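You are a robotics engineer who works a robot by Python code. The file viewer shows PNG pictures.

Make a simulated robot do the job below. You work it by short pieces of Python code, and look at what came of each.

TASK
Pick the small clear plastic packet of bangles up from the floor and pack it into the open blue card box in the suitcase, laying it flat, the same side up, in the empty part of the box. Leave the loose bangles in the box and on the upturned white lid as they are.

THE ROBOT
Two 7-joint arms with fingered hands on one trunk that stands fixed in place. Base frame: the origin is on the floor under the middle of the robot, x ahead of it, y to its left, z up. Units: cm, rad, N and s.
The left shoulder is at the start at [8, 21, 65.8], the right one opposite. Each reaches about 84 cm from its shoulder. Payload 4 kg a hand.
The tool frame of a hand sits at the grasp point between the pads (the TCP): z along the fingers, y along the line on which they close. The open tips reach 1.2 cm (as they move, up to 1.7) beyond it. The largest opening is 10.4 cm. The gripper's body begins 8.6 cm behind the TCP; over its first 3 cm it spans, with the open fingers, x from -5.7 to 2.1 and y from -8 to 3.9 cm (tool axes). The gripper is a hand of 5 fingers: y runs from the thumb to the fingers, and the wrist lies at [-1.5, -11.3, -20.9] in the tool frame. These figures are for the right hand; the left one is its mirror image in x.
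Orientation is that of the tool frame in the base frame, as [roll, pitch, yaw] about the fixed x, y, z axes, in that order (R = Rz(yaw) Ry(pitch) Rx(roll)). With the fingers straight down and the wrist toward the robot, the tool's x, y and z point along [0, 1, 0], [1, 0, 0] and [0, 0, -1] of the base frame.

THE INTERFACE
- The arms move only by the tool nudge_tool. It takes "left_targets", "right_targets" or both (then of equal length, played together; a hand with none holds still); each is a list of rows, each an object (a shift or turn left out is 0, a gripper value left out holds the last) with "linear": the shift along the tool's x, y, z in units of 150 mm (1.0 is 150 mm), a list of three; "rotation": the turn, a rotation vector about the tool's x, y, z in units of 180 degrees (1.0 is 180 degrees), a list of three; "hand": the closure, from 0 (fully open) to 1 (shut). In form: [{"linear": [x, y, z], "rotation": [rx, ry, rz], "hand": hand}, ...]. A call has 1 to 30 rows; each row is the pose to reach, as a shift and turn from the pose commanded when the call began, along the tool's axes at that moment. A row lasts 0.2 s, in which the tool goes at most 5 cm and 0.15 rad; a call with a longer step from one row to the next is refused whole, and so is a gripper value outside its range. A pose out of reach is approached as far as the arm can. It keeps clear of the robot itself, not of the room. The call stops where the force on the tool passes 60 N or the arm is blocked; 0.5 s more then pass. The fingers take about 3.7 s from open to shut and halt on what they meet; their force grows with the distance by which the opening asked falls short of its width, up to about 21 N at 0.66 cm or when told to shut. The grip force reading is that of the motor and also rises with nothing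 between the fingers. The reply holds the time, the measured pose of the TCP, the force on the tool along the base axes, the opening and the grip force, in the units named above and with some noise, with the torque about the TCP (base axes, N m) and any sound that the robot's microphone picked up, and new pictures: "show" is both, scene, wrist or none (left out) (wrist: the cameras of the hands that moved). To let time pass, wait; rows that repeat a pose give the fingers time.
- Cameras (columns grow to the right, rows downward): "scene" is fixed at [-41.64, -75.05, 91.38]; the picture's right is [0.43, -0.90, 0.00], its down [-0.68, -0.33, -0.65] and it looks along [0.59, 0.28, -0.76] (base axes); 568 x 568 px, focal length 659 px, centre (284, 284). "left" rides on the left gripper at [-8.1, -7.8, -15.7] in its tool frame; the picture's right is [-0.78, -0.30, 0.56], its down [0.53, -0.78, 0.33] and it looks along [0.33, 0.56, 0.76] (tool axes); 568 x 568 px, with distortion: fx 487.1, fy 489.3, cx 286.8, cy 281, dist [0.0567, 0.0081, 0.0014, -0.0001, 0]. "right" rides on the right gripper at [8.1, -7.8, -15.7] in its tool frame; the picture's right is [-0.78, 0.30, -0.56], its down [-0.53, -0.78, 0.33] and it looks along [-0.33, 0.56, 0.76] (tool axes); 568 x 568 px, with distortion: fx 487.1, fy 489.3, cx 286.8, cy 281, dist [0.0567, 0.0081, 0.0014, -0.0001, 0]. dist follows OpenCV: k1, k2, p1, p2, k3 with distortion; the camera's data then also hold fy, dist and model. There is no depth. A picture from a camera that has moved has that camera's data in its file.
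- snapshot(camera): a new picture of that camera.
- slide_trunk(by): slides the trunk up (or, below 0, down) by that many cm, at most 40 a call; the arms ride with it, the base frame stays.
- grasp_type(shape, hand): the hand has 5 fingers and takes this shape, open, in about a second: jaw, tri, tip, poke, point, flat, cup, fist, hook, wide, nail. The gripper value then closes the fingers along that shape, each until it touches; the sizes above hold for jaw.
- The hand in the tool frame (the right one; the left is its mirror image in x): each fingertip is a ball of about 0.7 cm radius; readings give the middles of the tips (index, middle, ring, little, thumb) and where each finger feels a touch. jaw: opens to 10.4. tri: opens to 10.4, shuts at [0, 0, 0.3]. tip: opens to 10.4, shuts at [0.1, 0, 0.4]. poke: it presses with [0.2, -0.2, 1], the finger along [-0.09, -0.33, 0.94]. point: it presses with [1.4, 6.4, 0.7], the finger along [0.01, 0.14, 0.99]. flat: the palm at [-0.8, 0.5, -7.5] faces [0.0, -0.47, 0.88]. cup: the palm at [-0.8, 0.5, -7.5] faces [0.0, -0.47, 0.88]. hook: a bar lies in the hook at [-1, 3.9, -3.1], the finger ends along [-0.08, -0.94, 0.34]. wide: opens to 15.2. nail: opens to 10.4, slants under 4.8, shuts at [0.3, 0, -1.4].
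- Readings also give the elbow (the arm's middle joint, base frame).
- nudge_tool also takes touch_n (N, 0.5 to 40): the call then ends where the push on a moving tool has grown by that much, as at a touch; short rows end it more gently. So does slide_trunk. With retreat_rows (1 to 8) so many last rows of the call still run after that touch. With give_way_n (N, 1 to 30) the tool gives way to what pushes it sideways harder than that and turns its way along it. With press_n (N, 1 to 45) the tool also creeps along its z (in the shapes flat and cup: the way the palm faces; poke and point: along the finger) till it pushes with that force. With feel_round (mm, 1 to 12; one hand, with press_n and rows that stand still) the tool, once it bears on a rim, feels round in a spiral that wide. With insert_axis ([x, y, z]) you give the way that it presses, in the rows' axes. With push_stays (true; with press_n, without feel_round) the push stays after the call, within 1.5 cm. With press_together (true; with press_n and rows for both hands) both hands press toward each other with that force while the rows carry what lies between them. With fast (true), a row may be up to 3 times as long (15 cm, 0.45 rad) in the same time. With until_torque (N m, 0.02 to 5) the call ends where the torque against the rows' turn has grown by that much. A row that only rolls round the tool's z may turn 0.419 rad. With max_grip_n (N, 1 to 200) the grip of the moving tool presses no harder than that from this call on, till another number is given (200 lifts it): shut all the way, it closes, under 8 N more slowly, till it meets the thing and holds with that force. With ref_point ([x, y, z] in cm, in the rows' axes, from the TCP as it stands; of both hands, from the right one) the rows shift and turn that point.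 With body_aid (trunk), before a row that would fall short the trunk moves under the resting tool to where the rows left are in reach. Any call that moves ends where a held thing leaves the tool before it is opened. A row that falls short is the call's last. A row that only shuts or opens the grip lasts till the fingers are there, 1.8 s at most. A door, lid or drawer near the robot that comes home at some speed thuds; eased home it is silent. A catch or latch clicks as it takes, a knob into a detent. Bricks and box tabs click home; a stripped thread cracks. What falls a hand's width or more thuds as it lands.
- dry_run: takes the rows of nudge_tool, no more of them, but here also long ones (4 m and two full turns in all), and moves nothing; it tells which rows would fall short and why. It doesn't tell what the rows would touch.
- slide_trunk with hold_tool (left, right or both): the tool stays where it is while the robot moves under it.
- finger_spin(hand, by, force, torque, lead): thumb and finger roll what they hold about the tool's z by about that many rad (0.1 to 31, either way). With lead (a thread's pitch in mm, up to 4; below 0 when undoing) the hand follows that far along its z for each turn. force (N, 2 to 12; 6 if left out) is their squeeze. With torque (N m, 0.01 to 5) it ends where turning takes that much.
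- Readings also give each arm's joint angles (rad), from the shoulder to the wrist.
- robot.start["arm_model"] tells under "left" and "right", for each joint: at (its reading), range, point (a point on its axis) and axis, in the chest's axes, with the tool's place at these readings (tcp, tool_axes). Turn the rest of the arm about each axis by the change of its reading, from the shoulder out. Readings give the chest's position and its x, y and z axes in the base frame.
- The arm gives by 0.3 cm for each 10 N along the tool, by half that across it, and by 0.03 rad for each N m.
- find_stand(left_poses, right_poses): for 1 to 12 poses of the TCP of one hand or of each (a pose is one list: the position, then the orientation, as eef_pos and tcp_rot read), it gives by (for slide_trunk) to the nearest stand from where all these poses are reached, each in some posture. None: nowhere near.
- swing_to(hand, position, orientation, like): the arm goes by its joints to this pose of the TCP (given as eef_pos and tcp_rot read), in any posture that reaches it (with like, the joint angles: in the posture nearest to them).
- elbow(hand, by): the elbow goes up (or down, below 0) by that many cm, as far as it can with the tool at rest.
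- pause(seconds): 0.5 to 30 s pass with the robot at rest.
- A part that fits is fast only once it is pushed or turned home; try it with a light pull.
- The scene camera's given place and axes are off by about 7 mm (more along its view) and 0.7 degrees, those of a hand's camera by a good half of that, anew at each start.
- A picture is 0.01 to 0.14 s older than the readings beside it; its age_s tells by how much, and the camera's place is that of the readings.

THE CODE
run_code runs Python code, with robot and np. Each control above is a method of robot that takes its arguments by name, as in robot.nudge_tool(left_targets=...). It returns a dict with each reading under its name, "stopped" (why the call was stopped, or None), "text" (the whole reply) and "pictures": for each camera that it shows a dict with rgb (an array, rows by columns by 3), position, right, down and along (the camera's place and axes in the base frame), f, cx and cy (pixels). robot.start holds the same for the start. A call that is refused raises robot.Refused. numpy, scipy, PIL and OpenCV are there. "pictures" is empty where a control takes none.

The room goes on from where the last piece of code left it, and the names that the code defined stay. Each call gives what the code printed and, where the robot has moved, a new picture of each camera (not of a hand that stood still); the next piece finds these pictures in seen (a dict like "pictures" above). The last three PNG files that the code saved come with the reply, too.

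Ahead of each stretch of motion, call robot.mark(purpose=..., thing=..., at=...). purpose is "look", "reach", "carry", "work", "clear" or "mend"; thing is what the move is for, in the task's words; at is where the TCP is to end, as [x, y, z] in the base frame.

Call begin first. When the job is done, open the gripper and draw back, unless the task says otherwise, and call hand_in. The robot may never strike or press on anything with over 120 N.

Request:
begin()

```text
The code runs in /workdir/runs/start0.
time_s: 0.0
left_eef_pos: [29.44, -1.65, 33.54]
left_tcp_rot: [3.142, -0.001, 1.571]
left_force: [0.1, -0.1, -0.5]
left_wrist_torque: [0.0, -0.02, -0.04]
left_gripper_width: 10.37
left_grasp_force: 0.1
left_shape: jaw
left_fingertips: [[-0.55, 5.8, 0.24], [1.02, 5.89, 0.36], [2.8, 5.97, 0.02], [4.34, 5.75, -1.88], [0.0, -5.9, 0.17]]
left_joint angles: [-0.717, 0.075, -0.421, 2.115, -0.571, -1.836, 0.89]
left_elbow: [8.89, 21.49, 35.88]
right_eef_pos: [16.65, -46.75, 34.88]
right_tcp_rot: [-3.141, -0.001, 1.571]
right_force: [-0.2, 0.2, 0.0]
right_wrist_torque: [0.0, 0.0, -0.05]
right_gripper_width: 10.37
right_grasp_force: 0.1
right_shape: jaw
right_fingertips: [[0.56, 5.76, 0.33], [-1.1, 6.01, 0.43], [-2.8, 5.91, -0.04], [-4.27, 5.65, -1.91], [0.02, -5.88, 0.18]]
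right_joint angles: [-0.374, -0.717, 1.689, 1.998, 1.312, -1.573, -0.88]
right_elbow: [-10.9, -26.59, 43.0]
trunk travel left (down, up): [-3.3, 80.7]
chest position: [0.0, 0.03, 65.8]
chest axes: [[1.0, 0.0, -0.0004], [0.0, 1.0, 0.001], [0.0004, -0.001, 1.0]]
at 0 s; pictures: scene, right, left
```

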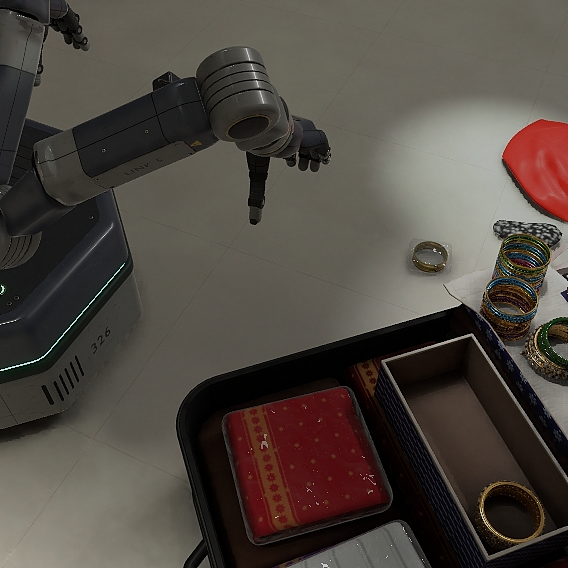

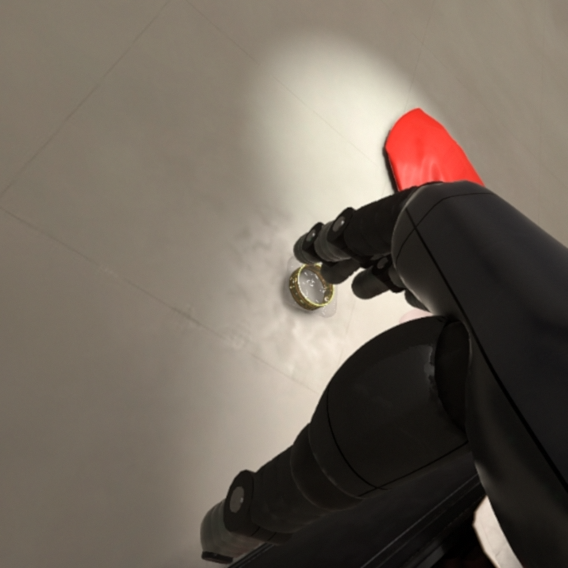

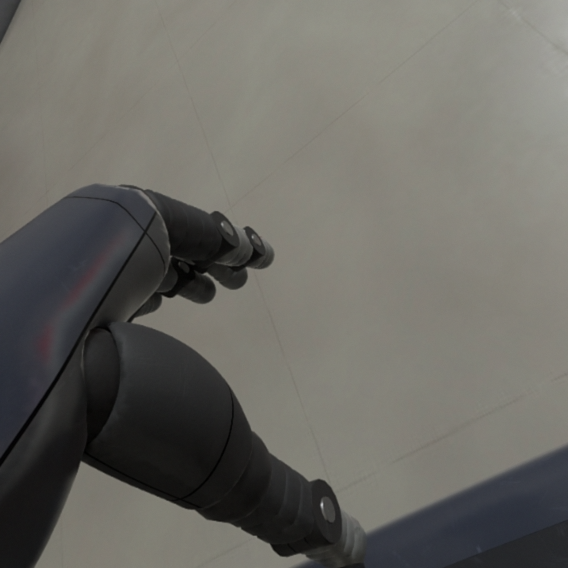

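```python
from PIL import Image
import cv2
print(robot.start.keys())
P=robot.start['pictures']
for k,v in P.items():
    print(k,{a:b for a,b in v.items() if a!='rgb'})
def crop(pic,box,s,name):
    im=Image.fromarray(np.asarray(pic['rgb']).astype(np.uint8)).crop(box)
    im=im.resize((im.width*s,im.height*s),Image.BICUBIC); im.save(name)
crop(P['scene'],(390,215,480,305),10,'a.png')
crop(P['right'],(270,240,360,330),10,'b.png')
crop(P['scene'],(340,300,568,568),4,'c.png')
print(robot.start['arm_model'])
```

```text
dict_keys(['stopped', 'text', 'time_s', 'left_eef_pos', 'left_tcp_rot', 'left_force', 'left_wrist_torque', 'left_gripper_width', 'left_grasp_force', 'left_shape', 'left_fingertips', 'left_joint angles', 'left_elbow', 'right_eef_pos', 'right_tcp_rot', 'right_force', 'right_wrist_torque', 'right_gripper_width', 'right_grasp_force', 'right_shape', 'right_fingertips', 'right_joint angles', 'right_elbow', 'trunk travel left (down, up)', 'chest position', 'chest axes', 'pictures', 'arm_model'])
scene {'position': array([-41.64, -75.05,  91.38]), 'right': array([ 0.4299, -0.9029,  0.    ]), 'down': array([-0.6849, -0.3261, -0.6515]), 'along': array([ 0.5883,  0.2801, -0.7586]), 'f': 659.0, 'cx': 284.0, 'cy': 284.0, 'age_s': 0.039}
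right {'position': array([  8.78, -38.63,  50.64]), 'right': array([ 0.2952, -0.7771,  0.5559]), 'down': array([-0.7781, -0.5331, -0.3321]), 'along': array([ 0.5544, -0.3346, -0.762 ]), 'f': 487.1, 'cx': 286.8, 'cy': 281.0, 'fy': 489.3, 'dist': array([ 0.0567,  0.0081,  0.0014, -0.0001,  0.    ]), 'model': 'radial', 'age_s': 0.049}
left {'position': array([21.85, -9.87, 49.38]), 'right': array([-0.2975, -0.7751, -0.5574]), 'down': array([-0.7775,  0.5355, -0.3298]), 'along': array([ 0.5542,  0.3353, -0.7619]), 'f': 487.1, 'cx': 286.8, 'cy': 281.0, 'fy': 489.3, 'dist': array([ 0.0567,  0.0081,  0.0014, -0.0001,  0.    ]), 'model': 'radial', 'age_s': 0.045}
{'left': {'at': [-0.71803, 0.07522, -0.41993, 2.11516, -0.57072, -1.83591, 0.88942], 'range': [[-1.8675, 1.8675], [-1.15192, 2.16421], [-2.56563, 2.56563], [0.03491, 2.56563], [-2.86234, 2.86234], [-2.00713, 2.00713], [-3.00197, 3.00197]], 'point': [[7.97, 21.07, 6.99], [7.97, 21.07, -0.01], [8.48, 20.61, -8.98], [8.85, 21.37, -30.06], [11.46, 15.2, -22.9], [18.14, -0.08, -11.15], [22.36, -0.08, -16.74]], 'axis': [[-0.0004, 0.001, 1.0], [-0.6579, -0.7531, 0.0005], [-0.057, 0.0504, 0.9971], [-0.9069, -0.4202, -0.0306], [-0.3276, 0.749, -0.576], [-0.6201, -0.6304, -0.467], [-0.6022, 0.0008, 0.7984]], 'slides': [False, False, False, False, False, False, False], 'tcp': [29.5, -1.6, -32.06], 'tool_axes': [[0.0, 1.0, -0.0011], [1.0, 0.0, 0.0005], [0.0005, -0.0011, -1.0]]}, 'right': {'at': [-0.37333, -0.71716, 1.69, 1.99805, 1.31196, -1.57219, -0.88034], 'range': [[-1.8675, 1.8675], [-1.15192, 2.16421], [-2.56563, 2.56563], [0.03491, 2.56563], [-2.86234, 2.86234], [-2.00713, 2.00713], [-3.00197, 3.00197]], 'point': [[7.97, -20.93, 7.03], [7.97, -20.93, 0.03], [2.47, -23.1, -6.75], [-10.94, -26.23, -22.73], [-5.19, -32.41, -17.74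], [5.16, -48.14, -9.89], [9.37, -48.15, -15.48]], 'axis': [[0.0004, -0.001, -1.0], [0.3647, -0.9311, 0.0011], [-0.6117, -0.2405, -0.7537], [-0.7404, -0.1615, 0.6524], [0.5071, -0.7714, 0.3845], [-0.616, -0.6363, -0.4643], [0.6021, -0.0004, -0.7984]], 'slides': [False, False, False, False, False, False, False], 'tcp': [16.51, -46.65, -30.81], 'tool_axes': [[0.0007, 1.0, 0.0001], [1.0, -0.0007, 0.0004], [0.0004, 0.0001, -1.0]]}}
at 0 s; pictures: a.png, b.png, c.png
```

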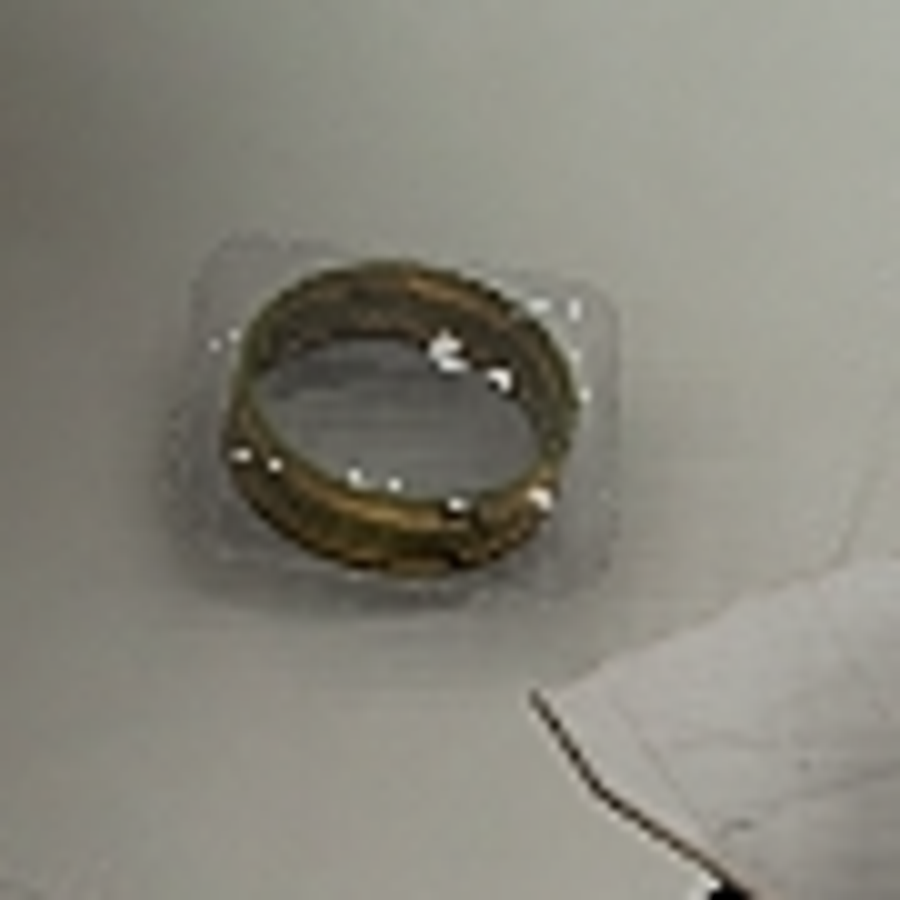

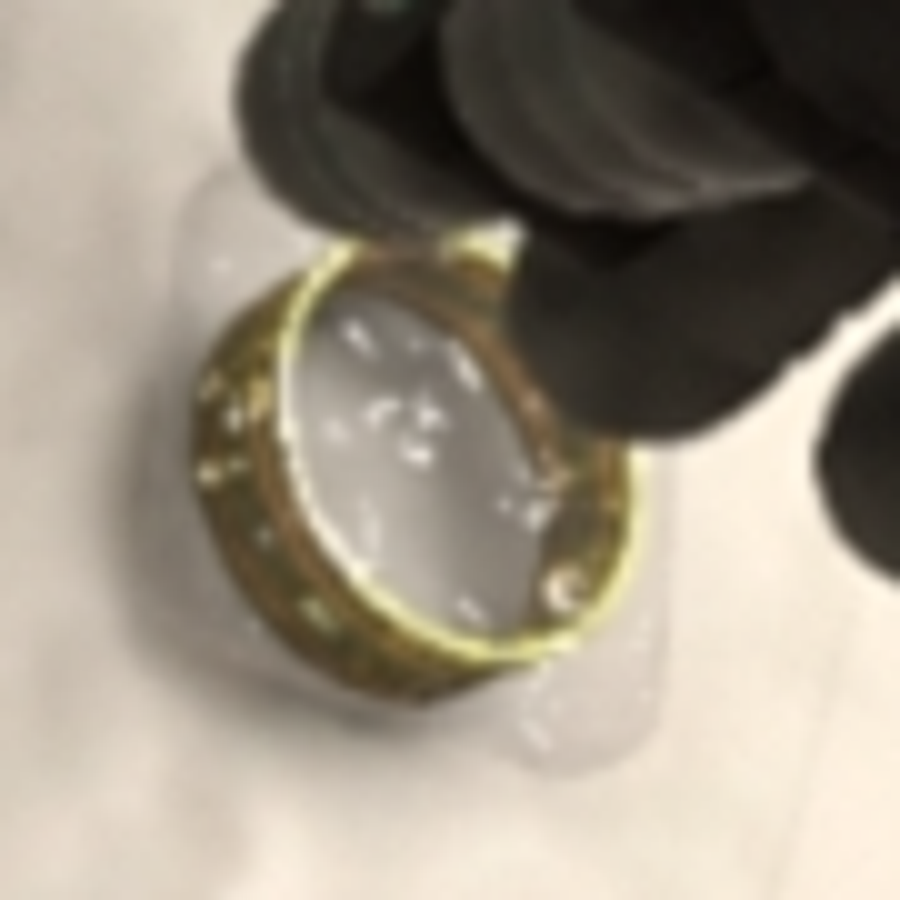

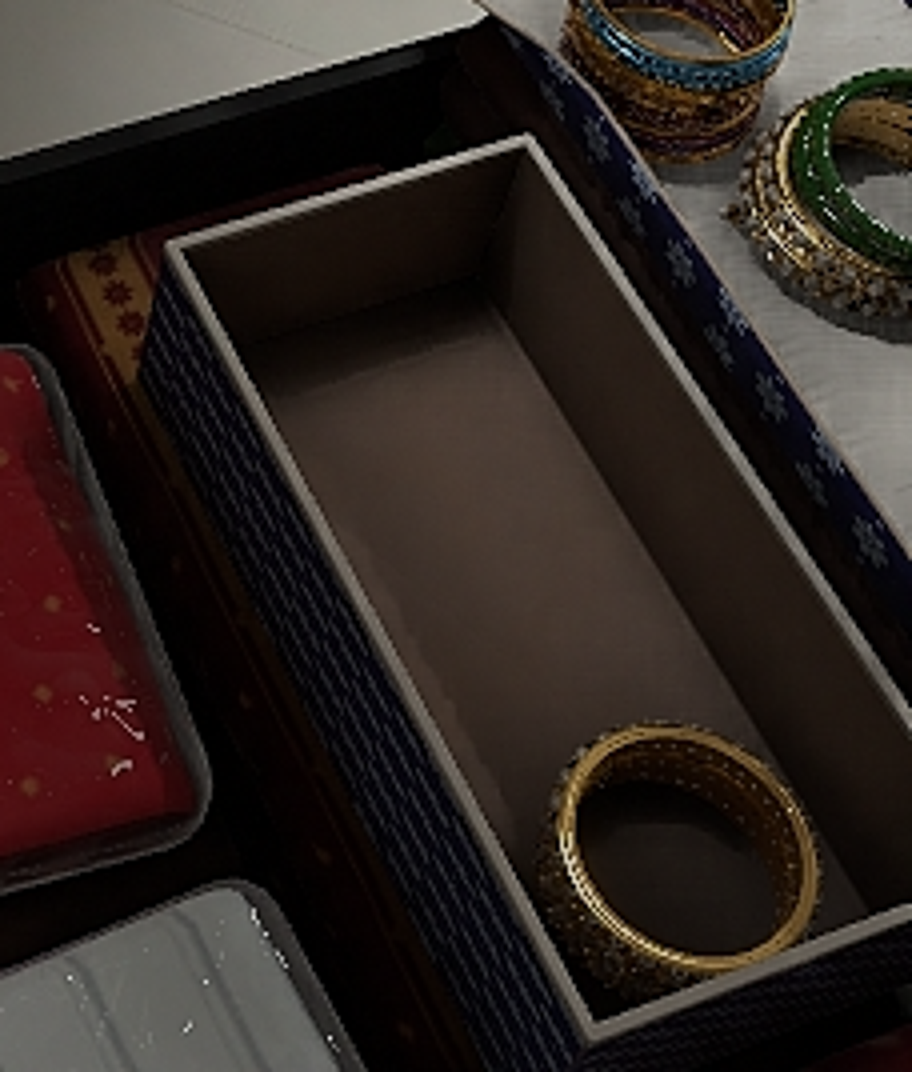

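```python
from scipy.spatial.transform import Rotation as Rot
def avg(cam,n=8):
    ims=[]
    for i in range(n):
        r=robot.snapshot(camera=cam); p=r['pictures'][cam]; ims.append(np.asarray(p['rgb']).astype(float))
    p=dict(p); p['rgb']=np.mean(ims,0); return p
def ray(p,u,v):
    if 'dist' in p:
        K=np.array([[p['f'],0,p['cx']],[0,p['fy'],p['cy']],[0,0,1]])
        x,y=cv2.undistortPoints(np.array([[[u,v]]],float),K,np.array(p['dist'],float))[0,0]
    else:
        x,y=(u-p['cx'])/p['f'],(v-p['cy'])/p['f']
    d=x*np.array(p['right'])+y*np.array(p['down'])+np.array(p['along'])
    return np.array(p['position'],float),d/np.linalg.norm(d)
def onz(p,u,v,z):
    o,d=ray(p,u,v); return o+d*(z-o[2])/d[2]
def proj(p,X):
    X=np.atleast_2d(np.array(X,float))-np.array(p['position'])
    c=np.stack([X@np.array(p['right']),X@np.array(p['down']),X@np.array(p['along'])],1)
    if 'dist' in p:
        K=np.array([[p['f'],0,p['cx']],[0,p['fy'],p['cy']],[0,0,1]])
        return cv2.projectPoints(c,np.zeros(3),np.zeros(3),K,np.array(p['dist'],float))[0][:,0]
    return c[:,:2]/c[:,2:]*p['f']+[p['cx'],p['cy']]
def tri(*obs):
    A=np.zeros((3,3));b=np.zeros(3);rs=[]
    for p,u,v in obs:
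        o,d=ray(p,u,v);M=np.eye(3)-np.outer(d,d);A+=M;b+=M@o;rs.append((o,M))
    X=np.linalg.solve(A,b);return X,[float(np.linalg.norm(M@(X-o))) for o,M in rs]
def crop(pic,box,s,name,gamma=1.0,stretch=False):
    a=np.asarray(pic['rgb']).astype(np.float32)[box[1]:box[3],box[0]:box[2]]
    if stretch:
        lo,hi=stretch; a=(a-lo)/(hi-lo)*255
    a=np.clip(a,0,255); a=255*(a/255)**gamma
    a=cv2.resize(a,None,fx=s,fy=s,interpolation=cv2.INTER_CUBIC)
    Image.fromarray(np.clip(a,0,255).astype(np.uint8)).save(name)
S0=avg('scene');R0=avg('right')
np.set_printoptions(precision=2,suppress=True)
print(tri((S0,390+41,215+38.5),(R0,270+46,240+44.5)))
crop(S0,(390,215,480,305),10,'a.png',stretch=(70,170))
crop(R0,(270,240,360,330),10,'b.png',stretch=(100,255))
crop(S0,(168,168,568,568),3,'c.png',gamma=0.55)
for z in (0,1,2,3):
    print(z,[onz(S0,390+u/10,215+v/10,z) for u,v in [(200,220),(630,280),(615,610),(170,570)]])
for z in (15,18,20,22,25):
    c=[onz(S0,340+u/4,300+v/4,z) for u,v in [(167,243),(530,135),(590,1045)]]
    print(z,c,np.linalg.norm(c[0]-c[1]),np.linalg.norm(c[0]-c[2]))
print(robot.snapshot(camera='scene')['text'])
```

```text
(array([ 45.58, -63.68,   2.88]), [0.1760502439855401, 0.1760502439855671])
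0 [array([ 50.67, -58.28,   0.  ]), array([ 52.68, -66.29,   0.  ]), array([ 44.29, -68.41,  -0.  ]), array([ 41.7 , -60.67,   0.  ])]
1 [array([ 49.65, -58.46,   1.  ]), array([ 51.65, -66.39,   1.  ]), array([ 43.35, -68.48,   1.  ]), array([ 40.79, -60.83,   1.  ])]
2 [array([ 48.64, -58.64,   2.  ]), array([ 50.61, -66.48,   2.  ]), array([ 42.41, -68.55,   2.  ]), array([ 39.87, -60.98,   2.  ])]
3 [array([ 47.63, -58.83,   3.  ]), array([ 49.58, -66.58,   3.  ]), array([ 41.46, -68.63,   3.  ]), array([ 38.96, -61.14,   3.  ])]
15 [array([ 10.74, -65.15,  15.  ]), array([ 20.72, -75.31,  15.  ]), array([ -9.62, -85.1 ,  15.  ])] 14.247503399598937 28.511695336364017
18 [array([  8.69, -65.54,  18.  ]), array([ 18.28, -75.3 ,  18.  ]), array([-10.88, -84.71,  18.  ])] 13.687899966778861 27.39183299008107
20 [array([  7.31, -65.8 ,  20.  ]), array([ 16.64, -75.3 ,  20.  ]), array([-11.72, -84.44,  20.  ])] 13.314831011565476 26.6452580925591
22 [array([  5.94, -66.05,  22.  ]), array([ 15.01, -75.29,  22.  ]), array([-12.56, -84.18,  22.  ])] 12.941762056352106 25.89868319503712
25 [array([  3.88, -66.44,  25.  ]), array([ 12.56, -75.28,  25.  ]), array([-13.81, -83.79,  25.  ])] 12.382158623532035 24.778820848754172
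taken
at 0 s; pictures: a.png, b.png, c.png
```

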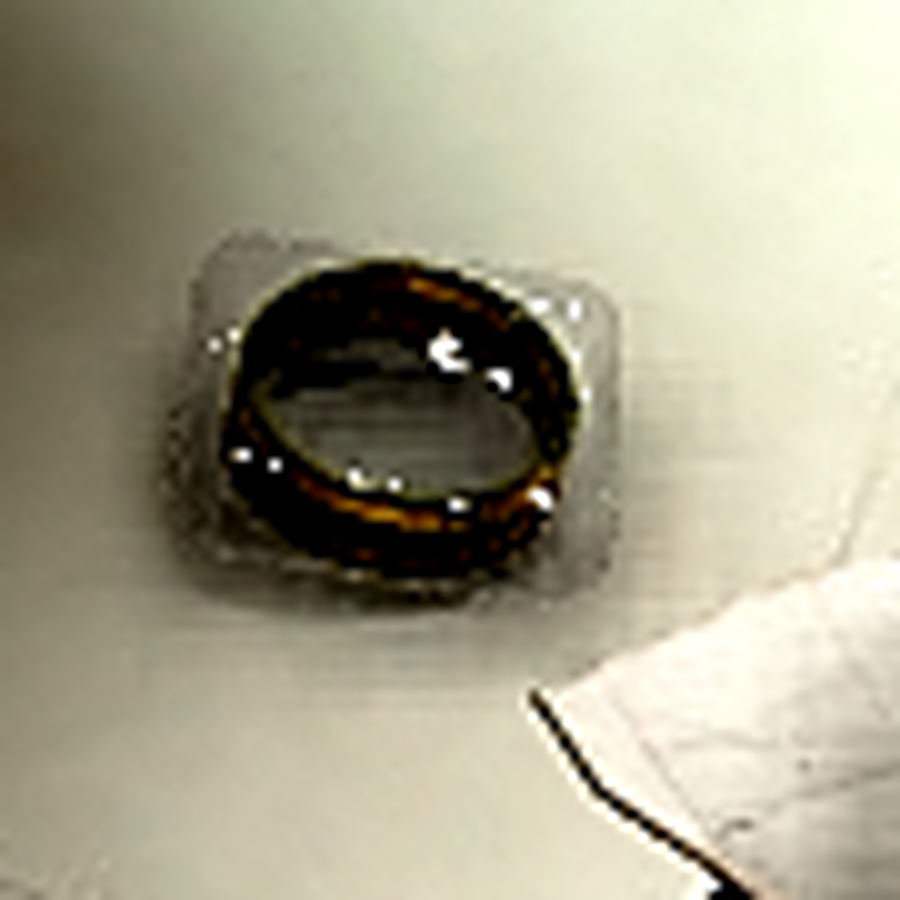

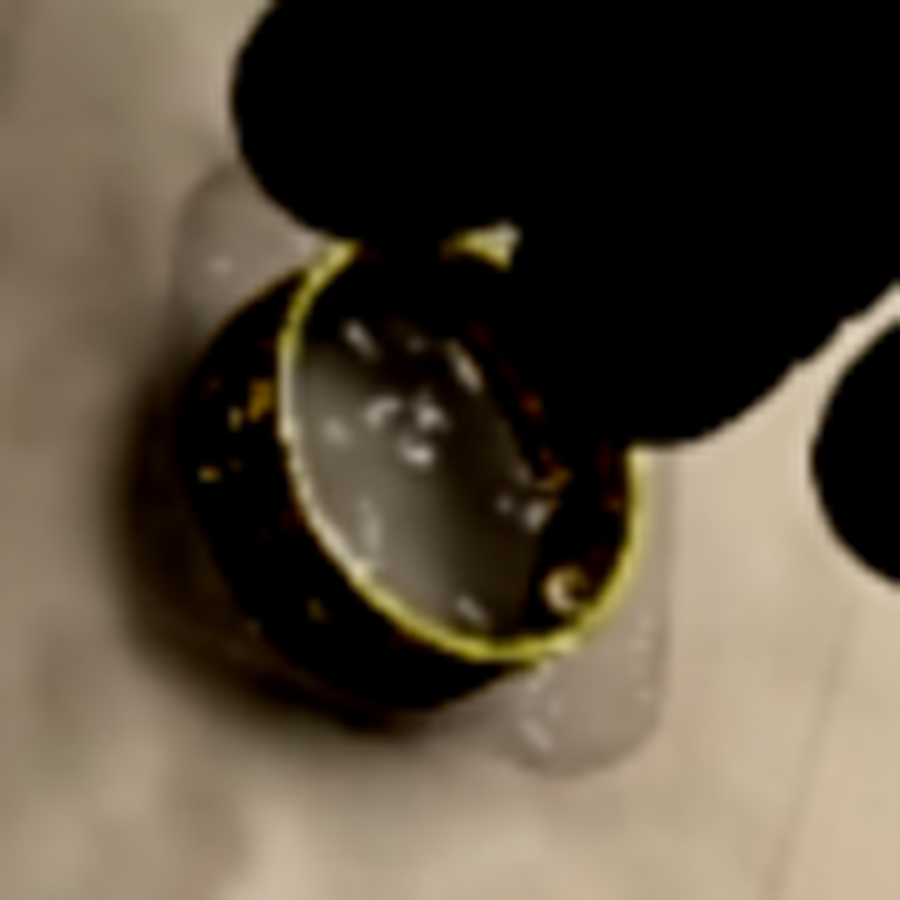

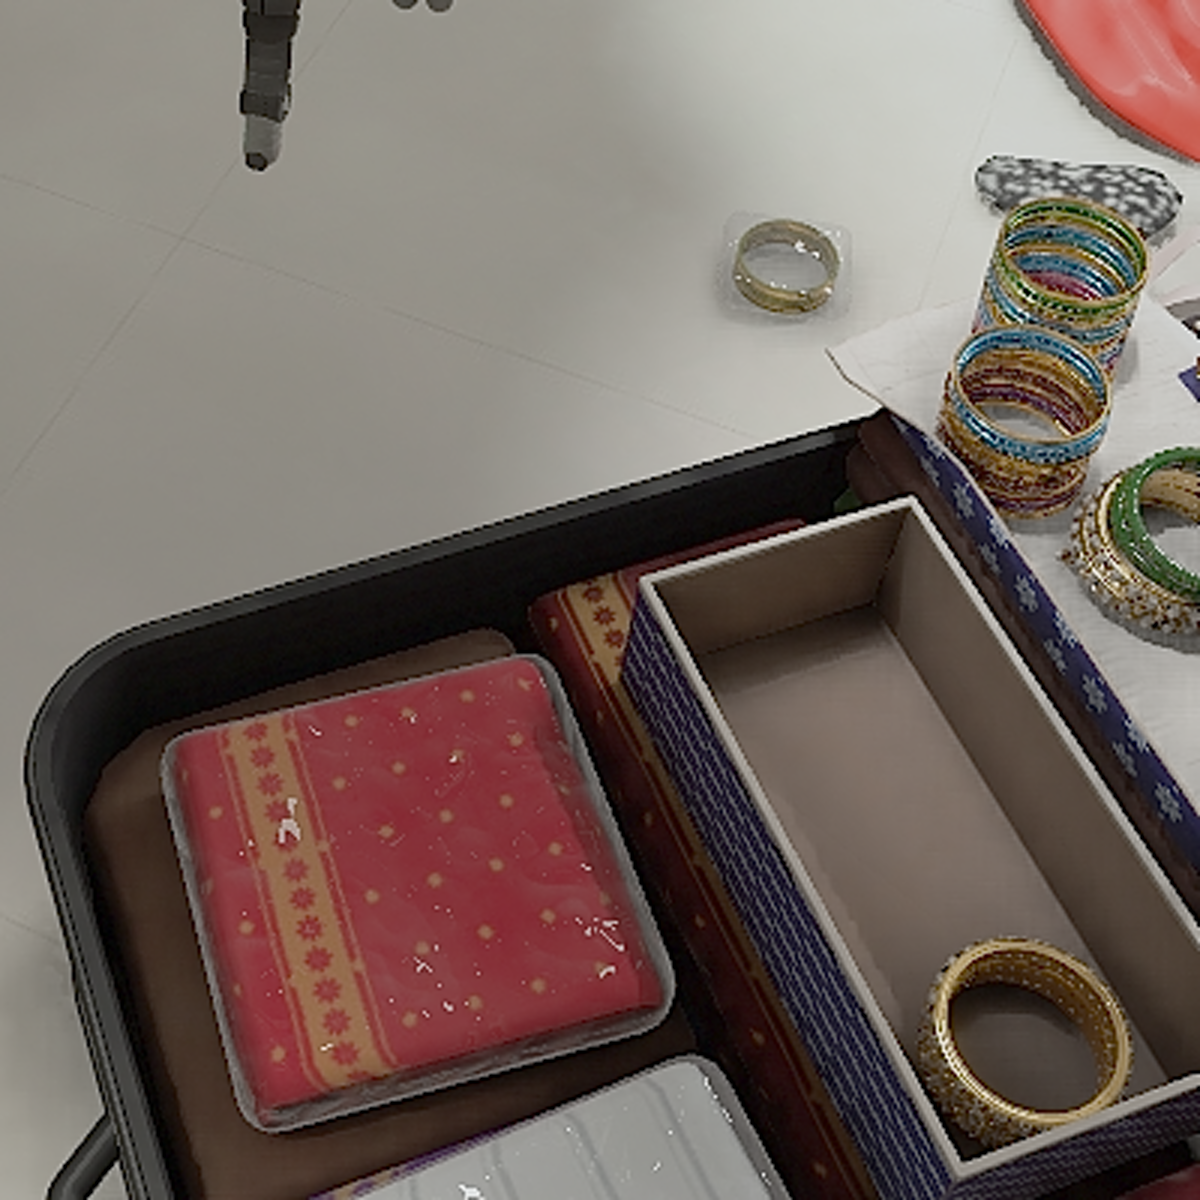

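```python
AM=robot.start['arm_model']['right']
pts=np.array(AM['point']);axs=np.array(AM['axis']);q0=np.array(AM['at']);rng=np.array(AM['range'])
def fk(q,cz):
    R=np.eye(3);t=np.zeros(3);J=[]
    for i in range(7):
        J.append(R@pts[i]+t)
        Ri=Rot.from_rotvec(axs[i]/np.linalg.norm(axs[i])*(q[i]-q0[i])).as_matrix()
        t=R@(pts[i]-Ri@pts[i])+t;R=R@Ri
    off=np.array([0,0,cz])
    return R@np.array(AM['tcp'])+t+off,R@np.array(AM['tool_axes']).T,np.array(J)+off
for e in (0.035,0.1,0.2,0.3,0.4,0.5):
    q=q0.copy();q[3]=e;_,_,J=fk(q,0);print(e,np.linalg.norm(J[5]-J[1]))
def toolR(yaw,pitch=0,side=0):
    a=np.radians(yaw);y=np.array([np.cos(a),np.sin(a),0]);z=np.array([0,0,-1.]);x=np.cross(y,z)
    R=np.stack([x,y,z],1)
    return R@Rot.from_rotvec(np.radians([-pitch,side,0])).as_matrix()
def rpy(R): return Rot.from_matrix(R).as_euler('xyz')
W=np.array([-1.49,-11.35,-20.92]);SH=np.array([7.97,-20.93,62.5])
C=np.array([45.8,-63.8,1.9]);R_=toolR(-75.5)
for dx,dy in [(0,0),(-0.5,-0.5),(-1,-0.6)]:
  for pt,sd in [(0,0),(0,8),(4,6),(4,10),(7,10),(10,10)]:
    R=toolR(-75.5,pt,sd);p=C+R_@[dx,dy,0]
    fs=robot.find_stand(right_poses=[list(map(float,p))+list(map(float,rpy(R)))])
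    print(dx,dy,pt,sd,R[:,2],round(np.linalg.norm(p+R@W-SH),2),fs['text'][:100])
for z in (18,22,25):
    print(z,'lid corner',onz(S0,444,284,z),'rim',onz(S0,230,373,z),onz(S0,460,305,z),onz(S0,566,268,z),'stack',onz(S0,525,252,z+7))
```

```text
0.035 59.917414508037766
0.1 59.721550246704474
0.2 59.297148923060824
0.3 58.72453561109093
0.4 58.005141545941086
0.5 57.140764838222914
0 0 0 0 [ 0.  0. -1.] 61.16 by: None
0 0 0 8 [ 0.13  0.03 -0.99] 60.33 by: None
0 0 4 6 [ 0.12 -0.04 -0.99] 60.16 by: None
0 0 4 10 [ 0.19 -0.02 -0.98] 59.87 by: None
0 0 7 10 [ 0.2  -0.07 -0.98] 59.72 by: None
0 0 10 10 [ 0.21 -0.12 -0.97] 59.67 by: None
-0.5 -0.5 0 0 [ 0.  0. -1.] 60.64 by: None
-0.5 -0.5 0 8 [ 0.13  0.03 -0.99] 59.83 by: None
-0.5 -0.5 4 6 [ 0.12 -0.04 -0.99] 59.66 by: None
-0.5 -0.5 4 10 [ 0.19 -0.02 -0.98] 59.38 by: None
-0.5 -0.5 7 10 [ 0.2  -0.07 -0.98] 59.24 by: None
-0.5 -0.5 10 10 [ 0.21 -0.12 -0.97] 59.19 by: None
-1 -0.6 0 0 [ 0.  0. -1.] 60.38 by: None
-1 -0.6 0 8 [ 0.13  0.03 -0.99] 59.59 by: None
-1 -0.6 4 6 [ 0.12 -0.04 -0.99] 59.42 by: None
-1 -0.6 4 10 [ 0.19 -0.02 -0.98] 59.14 by: None
-1 -0.6 7 10 [ 0.2  -0.07 -0.98] 59.01 by: None
-1 -0.6 10 10 [ 0.21 -0.12 -0.97] 58.96 by: None
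18 lid corner [ 25.36 -69.16  18.  ] rim [ -1.72 -48.18  18.  ] [ 22.51 -72.36  18.  ] [ 36.3  -84.77  18.  ] stack [ 29.47 -78.18  25.  ]
22 lid corner [ 21.71 -69.48  22.  ] rim [ -3.89 -49.64  22.  ] [ 19.01 -72.51  22.  ] [ 32.05 -84.24  22.  ] stack [ 25.19 -77.99  29.  ]
25 lid corner [ 18.97 -69.72  25.  ] rim [ -5.53 -50.74  25.  ] [ 16.39 -72.62  25.  ] [ 28.86 -83.84  25.  ] stack [ 21.97 -77.85  32.  ]
at 0 s; pictures: scene
```

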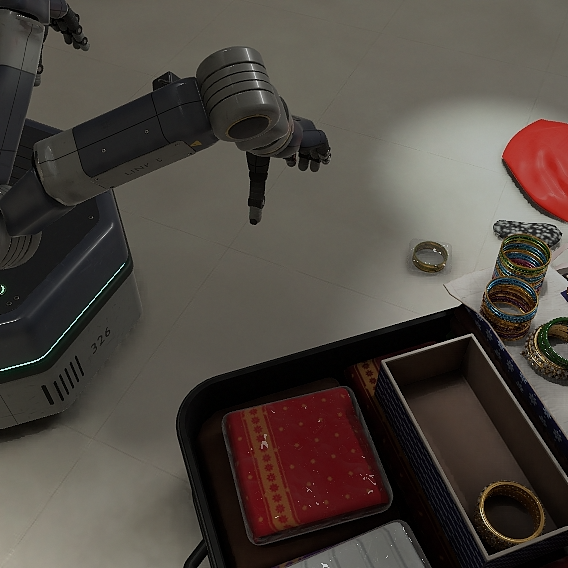

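```python
def fstand(p,R):
    return robot.find_stand(right_poses=[list(map(float,p))+list(map(float,rpy(R)))])
u=np.array([37.6,-42.7,0]);u/=np.linalg.norm(u)
for yaw,pt,sd in [(-75.5,4,10),(-50,14,0),(-50,0,0)]:
  R=toolR(yaw,pt,sd)
  for b in (0,1,2,3,4,5,6,8,10):
    p=C-u*b
    print(yaw,pt,sd,b,round(np.linalg.norm(p+R@W-SH),2),fstand(p,R)['text'])
cur_p=np.array(robot.start['right_eef_pos']);cur_R=Rot.from_euler('xyz',robot.start['right_tcp_rot']).as_matrix()
def row(p,R,p0,R0,hand=None):
    d={'linear':[float(x) for x in R0.T@(np.array(p)-p0)/15],'rotation':[float(x) for x in Rot.from_matrix(R0.T@R).as_rotvec()/np.pi]}
    if hand is not None: d['hand']=float(hand)
    return d
R=toolR(-75.5,4,10)
for b in (0,1,2,3,4):
    print(b,robot.dry_run(right_targets=[row(C-u*b+[0,0,3.3],R,cur_p,cur_R)])['text'])
print(robot.dry_run(right_targets=[row(C,R,cur_p,cur_R)])['text'])
```

```text
-75.5 4 10 0 59.87 by: None
-75.5 4 10 1 59.14 by: None
-75.5 4 10 2 58.43 by: None
-75.5 4 10 3 57.72 by: None
-75.5 4 10 4 57.03 by: None
-75.5 4 10 5 56.34 by: None
-75.5 4 10 6 55.66 by: None
-75.5 4 10 8 54.33 by: 0.0
-75.5 4 10 10 53.05 by: 0.0
-50 14 0 0 59.51 by: None
-50 14 0 1 58.82 by: None
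-50 14 0 2 58.14 by: None
-50 14 0 3 57.48 by: None
-50 14 0 4 56.82 by: None
-50 14 0 5 56.17 by: None
-50 14 0 6 55.53 by: None
-50 14 0 8 54.29 by: 0.0
-50 14 0 10 53.1 by: 0.0
-50 0 0 0 60.6 by: None
-50 0 0 1 59.85 by: None
-50 0 0 2 59.11 by: None
-50 0 0 3 58.37 by: None
-50 0 0 4 57.64 by: None
-50 0 0 5 56.92 by: None
-50 0 0 6 56.21 by: None
-50 0 0 8 54.81 by: None
-50 0 0 10 53.45 by: 0.0
0 right hand would fall short: row 1 (row 1: joint 1 at its end (1 is at the shoulder); short by 3.6 cm and 0.105 rad; another posture of the arm reaches the last pose; with body_aid the robot looks for a place from which the rows are in reach)
right fingertips at the last pose, as now bent (base frame): [[47.7, -69.2, 5.5], [46.1, -69.8, 5.1], [44.4, -70.2, 5.2], [42.6, -70.3, 6.8], [44.3, -58.1, 4.6]]
1 right hand would fall short: row 1 (row 1: joint 1 at its end (1 is at the shoulder); short by 3.1 cm and 0.087 rad; another posture of the arm reaches the last pose; with body_aid the robot looks for a place from which the rows are in reach)
right fingertips at the last pose, as now bent (base frame): [[47.1, -68.5, 5.5], [45.5, -69.0, 5.1], [43.8, -69.4, 5.2], [42.0, -69.6, 6.8], [43.6, -57.3, 4.6]]
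2 right hand would fall short: row 1 (row 1: joint 1 at its end (1 is at the shoulder); short by 2.3 cm and 0.07 rad; another posture of the arm reaches the last pose; with body_aid the robot looks for a place from which the rows are in reach)
right fingertips at the last pose, as now bent (base frame): [[46.4, -67.7, 5.5], [44.8, -68.2, 5.1], [43.1, -68.7, 5.2], [41.3, -68.8, 6.8], [43.0, -56.5, 4.7]]
3 right hand would fall short: row 1 (row 1: joint 1 at its end (1 is at the shoulder); short by 1.8 cm and 0.052 rad; another posture of the arm reaches the last pose; with body_aid the robot looks for a place from which the rows are in reach)
right fingertips at the last pose, as now bent (base frame): [[45.7, -67.0, 5.5], [44.2, -67.5, 5.1], [42.5, -67.9, 5.2], [40.6, -68.1, 6.8], [42.3, -55.8, 4.7]]
4 right hand would fall short: row 1 (row 1: joint 1 at its end (1 is at the shoulder); short by 0.9 cm and 0.035 rad; another posture of the arm reaches the last pose; with body_aid the robot looks for a place from which the rows are in reach)
right fingertips at the last pose, as now bent (base frame): [[45.1, -66.2, 5.5], [43.5, -66.7, 5.1], [41.8, -67.2, 5.2], [40.0, -67.3, 6.8], [41.6, -55.0, 4.7]]
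right hand would fall short: row 1 (row 1: joint 1 at its end (1 is at the shoulder); short by 5.5 cm and 0.157 rad; no clear posture reaches the last pose from here; with body_aid the robot looks for a place from which the rows are in reach)
right fingertips at the last pose, as now bent (base frame): [[47.7, -69.2, 2.2], [46.1, -69.8, 1.8], [44.5, -70.2, 1.9], [42.6, -70.3, 3.5], [44.3, -58.1, 1.3]]
at 0 s; pictures: scene
```

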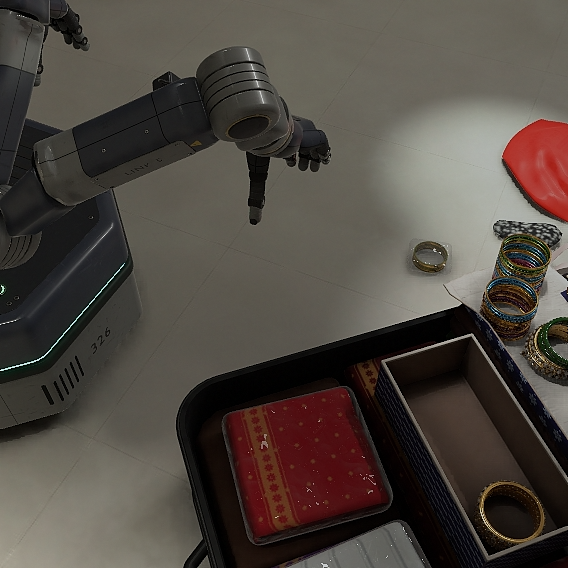

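```python
from scipy.optimize import least_squares
def ik(p,R,cz,qs,qref=None,w=0.02):
    qref=qs if qref is None else qref
    def f(q):
        a,B,_=fk(q,cz);return np.r_[(a-p),30*Rot.from_matrix(B@R.T).as_rotvec(),w*(q-qref)]
    s=least_squares(f,np.clip(qs,rng[:,0]+1e-3,rng[:,1]-1e-3),bounds=(rng[:,0],rng[:,1]));return s.x,np.linalg.norm(s.fun[:6])
b0=onz(S0,143,318,0);print('base floor corner',b0,[ (z,proj(S0,b0+[0,0,z])) for z in (15,20,25,30)])
L0=P['left'];print([onz(L0,568,447,z) for z in (15,20,25)],[onz(L0,370,530,z) for z in (15,20,25)])
Rg=toolR(-75.5,4,10)
Hv=np.array([43.5,-61.5,13.])
for qs in ([0.5,0.4,0.7,0.8,0.5,-0.8,-0.5],[0.85,0.3,0,0.8,0,-1,0],[1.2,0.5,-0.8,0.8,0.8,-0.8,0],[0.3,0.6,1.5,0.8,-1,-0.8,0]):
    q,e=ik(Hv,Rg,62.5,np.array(qs));print('q',q,e,'elbow',fk(q,62.5)[2][3])
    for s in np.linspace(0,1,7):
        a,B,J=fk(q0+(q-q0)*s,62.5);print('   ',a,B[:,2],'el',J[3],'wr',J[5])
    qg,e=ik(C+R_@[-.5,-.5,0],Rg,62.5,q);print(' grasp',qg,e)
    qb,e=ik(np.array([7,-78,16.]),toolR(-135.6,4,10),62.5,q);print(' box',qb,e,fk(qb,62.5)[2][3])
```

```text
base floor corner [ 11.53 -22.4    0.  ] [(15, array([[127.57, 259.75]])), (20, array([[121.65, 237.4 ]])), (25, array([[115.26, 213.29]])), (30, array([[108.35, 187.21]]))]
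[array([25.63, -7.66, 15.  ]), array([25.08, -7.98, 20.  ]), array([24.53, -8.31, 25.  ])] [array([25.75,  6.06, 15.  ]), array([25.18,  3.74, 20.  ]), array([24.62,  1.43, 25.  ])]
q [ 0.36  0.5   0.81  1.03 -0.44 -0.67  0.38] 6.129143527800375e-05 elbow [ 20.93 -24.25  35.6 ]
    [ 16.51 -46.65  31.69] [ 0.  0. -1.] el [-10.94 -26.23  39.77] wr [  5.16 -48.14  52.61]
    [ 16.84 -48.85  23.63] [ 0.02  0.16 -0.99] el [ -6.84 -22.7   36.43] wr [  5.55 -48.84  44.64]
    [ 18.8  -49.37  15.96] [ 0.05  0.26 -0.96] el [ -1.68 -20.23  34.07] wr [  8.47 -48.34  37.42]
    [ 22.93 -49.64  10.17] [ 0.08  0.31 -0.95] el [  4.14 -19.09  32.77] wr [ 13.8  -47.56  32.1 ]
    [ 28.97 -51.26   7.34] [ 0.11  0.27 -0.96] el [ 10.18 -19.42  32.59] wr [ 20.8  -47.36  29.4 ]
    [ 36.15 -55.22   8.16] [ 0.14  0.16 -0.98] el [ 15.92 -21.19  33.54] wr [ 28.39 -48.27  29.6 ]
    [ 43.5 -61.5  13. ] [ 0.19 -0.02 -0.98] el [ 20.93 -24.25  35.6 ] wr [ 35.43 -50.4   32.5 ]
 grasp [ 0.77  0.72  0.42  0.18 -1.13 -0.24  1.2 ] 0.00036563506256754436
 box [ 1.06  0.7   0.91  0.9  -0.96 -0.76  0.9 ] 4.10804789607431e-05 [ 18.39 -36.15  38.78]
q [ 0.76  0.42  0.1   1.03 -0.3  -0.75  0.66] 3.0172132218120325e-05 elbow [ 15.56 -27.91  34.29]
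    [ 16.51 -46.65  31.69] [ 0.  0. -1.] el [-10.94 -26.23  39.77] wr [  5.16 -48.14  52.61]
    [ 17.14 -45.74  22.2 ] [ 0.01  0.25 -0.97] el [ -7.5  -21.83  36.77] wr [  6.04 -47.9   43.2 ]
    [ 20.57 -43.75  14.2 ] [ 0.05  0.41 -0.91] el [ -2.77 -19.08  34.51] wr [ 10.   -46.29  35.43]
    [ 26.35 -43.07   8.95] [ 0.1   0.46 -0.88] el [  2.63 -18.33  33.06] wr [ 16.45 -44.92  30.56]
    [ 33.15 -45.61   6.94] [ 0.14  0.4  -0.9 ] el [  7.96 -19.69  32.49] wr [ 23.9  -44.94  28.91]
    [ 39.33 -52.01   8.31] [ 0.17  0.24 -0.96] el [ 12.49 -23.03  32.88] wr [ 30.67 -46.79  29.91]
    [ 43.5 -61.5  13. ] [ 0.19 -0.02 -0.98] el [ 15.56 -27.91  34.29] wr [ 35.43 -50.4   32.5 ]
 grasp [ 0.83  0.72 -0.09  0.18 -0.76 -0.27  1.3 ] 0.0002251625459782651
 box [ 1.3   0.59  0.33  0.9  -0.69 -0.9   1.07] 2.1872476795438777e-05 [ 12.61 -35.42  36.6 ]
q [ 1.2   0.47 -0.65  1.03 -0.16 -0.79  0.93] 5.197623739444309e-05 elbow [ 11.25 -32.7   35.06]
    [ 16.51 -46.65  31.69] [ 0.  0. -1.] el [-10.94 -26.23  39.77] wr [  5.16 -48.14  52.61]
    [ 18.4  -42.32  21.1 ] [ 0.02  0.35 -0.94] el [ -7.5  -20.75  36.76] wr [  6.93 -46.69  41.55]
    [ 24.54 -37.8   13.75] [ 0.1   0.55 -0.83] el [ -2.32 -17.8   34.46] wr [ 12.79 -43.78  33.61]
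    [ 32.89 -36.51  10.09] [ 0.17  0.6  -0.78] el [  3.4  -17.87  32.98] wr [ 21.1  -42.    30.08]
    [ 40.43 -40.32   9.31] [ 0.22  0.51 -0.83] el [  8.31 -20.9   32.47] wr [ 29.05 -42.55  30.14]
    [ 44.57 -49.22  10.46] [ 0.23  0.29 -0.93] el [ 11.22 -26.24  33.12] wr [ 34.32 -45.43  31.65]
    [ 43.5 -61.5  13. ] [ 0.19 -0.02 -0.98] el [ 11.25 -32.7   35.06] wr [ 35.43 -50.4   32.5 ]
 grasp [ 0.9   0.73 -0.67  0.18 -0.36 -0.3   1.45] 0.00015271343791269798
 box [ 1.66  0.6  -0.38  0.9  -0.4  -1.    1.28] 1.0417058521195726e-05 [  5.9  -36.18  36.7 ]
q [ 0.17  0.73  1.42  1.03 -0.58 -0.55 -0.01] 2.0370097259643498e-05 elbow [ 27.89 -22.29  40.05]
    [ 16.51 -46.65  31.69] [ 0.  0. -1.] el [-10.94 -26.23  39.77] wr [  5.16 -48.14  52.61]
    [ 16.63 -51.61  24.95] [ 0.05  0.06 -1.  ] el [ -5.64 -22.84  35.79] wr [  4.79 -49.32  45.53]
    [ 17.39 -54.06  17.71] [ 0.08  0.11 -0.99] el [  0.83 -20.32  33.33] wr [  6.83 -49.32  38.56]
    [ 20.32 -54.8   11.54] [ 0.09  0.15 -0.98] el [  7.98 -18.95  32.53] wr [ 11.5  -48.81  32.87]
    [ 25.98 -55.44   7.97] [ 0.11  0.15 -0.98] el [ 15.25 -18.87  33.44] wr [ 18.45 -48.5   29.5 ]
    [ 34.02 -57.45   8.16] [ 0.13  0.1  -0.99] el [ 22.06 -20.04  35.99] wr [ 26.82 -48.96  29.25]
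    [ 43.5 -61.5  13. ] [ 0.19 -0.02 -0.98] el [ 27.89 -22.29  40.05] wr [ 35.43 -50.41  32.51]
 grasp [ 0.73  0.74  0.78  0.18 -1.42 -0.21  1.16] 0.0005511865952931434
 box [ 0.95  0.84  1.31  0.9  -1.2  -0.62  0.78] 6.939982373239834e-05 [ 22.31 -37.81  42.2 ]
at 0 s; pictures: none, as the robot has not moved
```

```python
HP=np.array([[0.6,6.6,1],[-1.1,6.6,1.1],[-2.8,6.7,0.7],[-5,6.4,-1.2],[0,-6.8,1],[-5.8,7.4,-5],[-5.8,-8,-11],[2.4,-8,-11],[10,-7.8,-15.7],[-6,-15,-21]])
for Hv in ([41.5,-59.5,15.],[42.5,-60.5,14.5],[40,-58,16.]):
  q,e=ik(np.array(Hv),Rg,65.8,np.array([0.55,0.4,0.5,1.0,-0.4,-0.7,0.5]));print(Hv,q,e)
  for s in np.linspace(0,1,9):
    a,B,J=fk(q0+(q-q0)*s,65.8);H=a+HP@B.T
    print('   ',a,'minz',round(H[:,2].min(),1),'wall',round(((H[:,0]+H[:,1]+48)/1.414)[H[:,2]<27].min(initial=99),1))
```

```text
[41.5, -59.5, 15.0] [ 0.49  0.34  0.49  1.11 -0.35 -0.71  0.54] 4.388626456891046e-06
    [ 16.51 -46.65  34.99] minz 33.9 wall 99.0
    [ 16.56 -47.46  28.73] minz 27.2 wall 99.0
    [ 17.54 -47.36  22.67] minz 20.5 wall 7.9
    [ 19.69 -46.96  17.43] minz 14.6 wall 7.8
    [ 22.95 -46.97  13.43] minz 10.3 wall 8.8
    [ 27.12 -47.99  11.02] minz 8.0 wall 10.2
    [ 31.86 -50.43  10.39] minz 7.8 wall 11.4
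    [ 36.79 -54.36  11.71] minz 9.9 wall 12.0
    [ 41.5 -59.5  15. ] minz 13.5 wall 11.9
[42.5, -60.5, 14.5] [ 0.51  0.4   0.5   1.03 -0.37 -0.67  0.54] 1.64950930316182e-06
    [ 16.51 -46.65  34.99] minz 33.9 wall 99.0
    [ 16.53 -47.6   28.47] minz 26.9 wall 14.0
    [ 17.56 -47.52  22.11] minz 19.9 wall 7.6
    [ 19.83 -47.06  16.6 ] minz 13.7 wall 7.6
    [ 23.31 -47.02  12.45] minz 9.3 wall 8.9
    [ 27.74 -48.09   9.99] minz 6.9 wall 10.5
    [ 32.71 -50.72   9.45] minz 6.8 wall 11.8
    [ 37.78 -54.96  10.95] minz 9.1 wall 12.3
    [ 42.5 -60.5  14.5] minz 13.0 wall 11.9
[40, -58, 16.0] [ 0.47  0.26  0.48  1.24 -0.31 -0.76  0.55] 8.506616729345727e-06
    [ 16.51 -46.65  34.99] minz 33.9 wall 99.0
    [ 16.57 -47.22  29.09] minz 27.5 wall 99.0
    [ 17.51 -47.06  23.48] minz 21.3 wall 8.4
    [ 19.47 -46.71  18.62] minz 15.9 wall 8.1
    [ 22.46 -46.75  14.9 ] minz 11.9 wall 8.9
    [ 26.28 -47.7   12.6 ] minz 9.7 wall 10.0
    [ 30.7  -49.9   11.93] minz 9.4 wall 11.1
    [ 35.38 -53.41  13.04] minz 11.2 wall 11.8
    [ 40. -58.  16.] minz 14.5 wall 11.9
at 0 s; pictures: none, as the robot has not moved
```

```python
crop(R0,(168,268,568,568),3,'a.png',gamma=0.45)
for uv in [(230,567),(268,543)]:
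    print([onz(R0,*uv,z) for z in (0,5,10,20)])
print(tri((S0,444,284),(R0,487,497)),tri((S0,444,284),(R0,474,515)))
```

```text
[array([ 12.57, -66.1 ,   0.  ]), array([ 12.2 , -63.38,   5.  ]), array([ 11.82, -60.67,  10.  ]), array([ 11.07, -55.25,  20.  ])]
[array([ 15.88, -69.59,   0.  ]), array([ 15.17, -66.53,   5.  ]), array([ 14.47, -63.47,  10.  ]), array([ 13.07, -57.36,  20.  ])]
(array([ 20.1 , -69.95,  25.38]), [1.12203841932753, 1.1220384193275292]) (array([ 19.31, -69.81,  25.13]), [0.34774243362759105, 0.3477424336275856])
at 0 s; pictures: a.png
```

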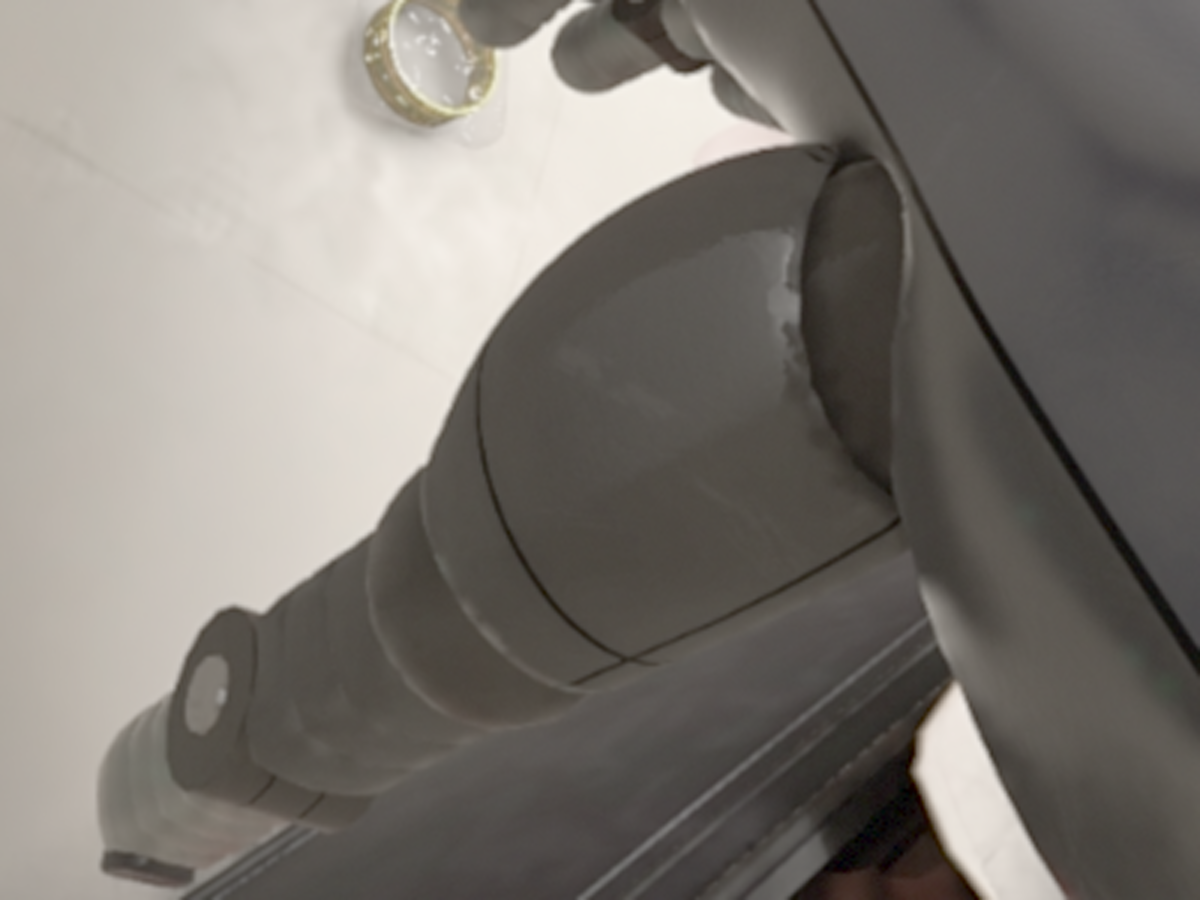

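```python
Hv=np.array([41.5,-59.5,15.])
q,e=ik(Hv,Rg,65.8,np.array([0.5,0.4,0.6,1.0,-0.4,-0.7,0.5]))
robot.mark(purpose='reach',thing='clear plastic packet of bangles',at=[41.5,-59.5,11.7])
r=robot.swing_to(hand='right',position=[float(x) for x in Hv],orientation=[float(x) for x in rpy(Rg)],like=[float(x) for x in q])
print(r['text'])
R1=avg('right',4)
if not r['stopped']:
    r=robot.slide_trunk(by=-3.3);print(r['text'])
    R2=avg('right',4)
```

```text
time_s: 3.5
left_eef_pos: [29.46, -1.63, 33.5]
left_tcp_rot: [-3.14, -0.001, 1.571]
left_force: [0.3, -0.2, -1.1]
left_wrist_torque: [0.0, 0.02, -0.02]
left_gripper_width: 10.37
left_grasp_force: 0.1
left_shape: jaw
left_fingertips: [[-0.55, 5.8, 0.24], [1.02, 5.89, 0.36], [2.8, 5.97, 0.02], [4.34, 5.75, -1.88], [0.0, -5.9, 0.17]]
left_joint angles: [-0.719, 0.075, -0.421, 2.115, -0.572, -1.836, 0.89]
left_elbow: [8.98, 21.23, 35.9]
right_eef_pos: [41.44, -59.35, 15.05]
right_tcp_rot: [3.07, -0.172, 0.258]
right_force: [0.4, 1.1, 0.1]
right_wrist_torque: [0.0, 0.01, 0.03]
right_gripper_width: 10.38
right_grasp_force: 0.1
right_shape: jaw
right_fingertips: [[0.56, 5.76, 0.33], [-1.1, 6.01, 0.43], [-2.8, 5.91, -0.04], [-4.27, 5.65, -1.91], [0.02, -5.88, 0.18]]
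right_joint angles: [0.436, 0.349, 0.571, 1.126, -0.356, -0.705, 0.511]
right_elbow: [16.19, -23.69, 37.1]
trunk travel left (down, up): [-3.3, 80.7]
chest position: [0.1, -0.04, 65.86]
chest axes: [[1.0, 0.0, -0.0015], [0.0, 1.0, 0.0011], [0.0015, -0.0011, 1.0]]
time_s: 4.5
left_eef_pos: [29.58, -1.73, 30.46]
left_tcp_rot: [-3.14, -0.001, 1.571]
left_force: [-0.8, -0.1, -0.7]
left_wrist_torque: [-0.02, 0.02, -0.03]
left_gripper_width: 10.37
left_grasp_force: 0.0
left_shape: jaw
left_fingertips: [[-0.55, 5.8, 0.24], [1.02, 5.89, 0.36], [2.8, 5.97, 0.02], [4.34, 5.75, -1.88], [0.0, -5.9, 0.17]]
left_joint angles: [-0.716, 0.079, -0.422, 2.115, -0.571, -1.84, 0.888]
left_elbow: [8.68, 21.04, 32.26]
right_eef_pos: [41.57, -59.52, 11.75]
right_tcp_rot: [3.073, -0.175, 0.259]
right_force: [1.3, -0.7, 0.3]
right_wrist_torque: [-0.02, -0.01, 0.0]
right_gripper_width: 10.38
right_grasp_force: 0.0
right_shape: jaw
right_fingertips: [[0.56, 5.76, 0.33], [-1.1, 6.01, 0.43], [-2.8, 5.91, -0.04], [-4.27, 5.65, -1.91], [0.02, -5.88, 0.18]]
right_joint angles: [0.44, 0.351, 0.569, 1.124, -0.356, -0.705, 0.511]
right_elbow: [16.39, -23.58, 33.63]
trunk travel left (down, up): [0.0, 84.0]
chest position: [0.11, -0.16, 62.49]
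chest axes: [[1.0, 0.0, -0.0015], [0.0, 1.0, 0.0011], [0.0015, -0.0011, 1.0]]
at 5 s; pictures: scene, right, left
```

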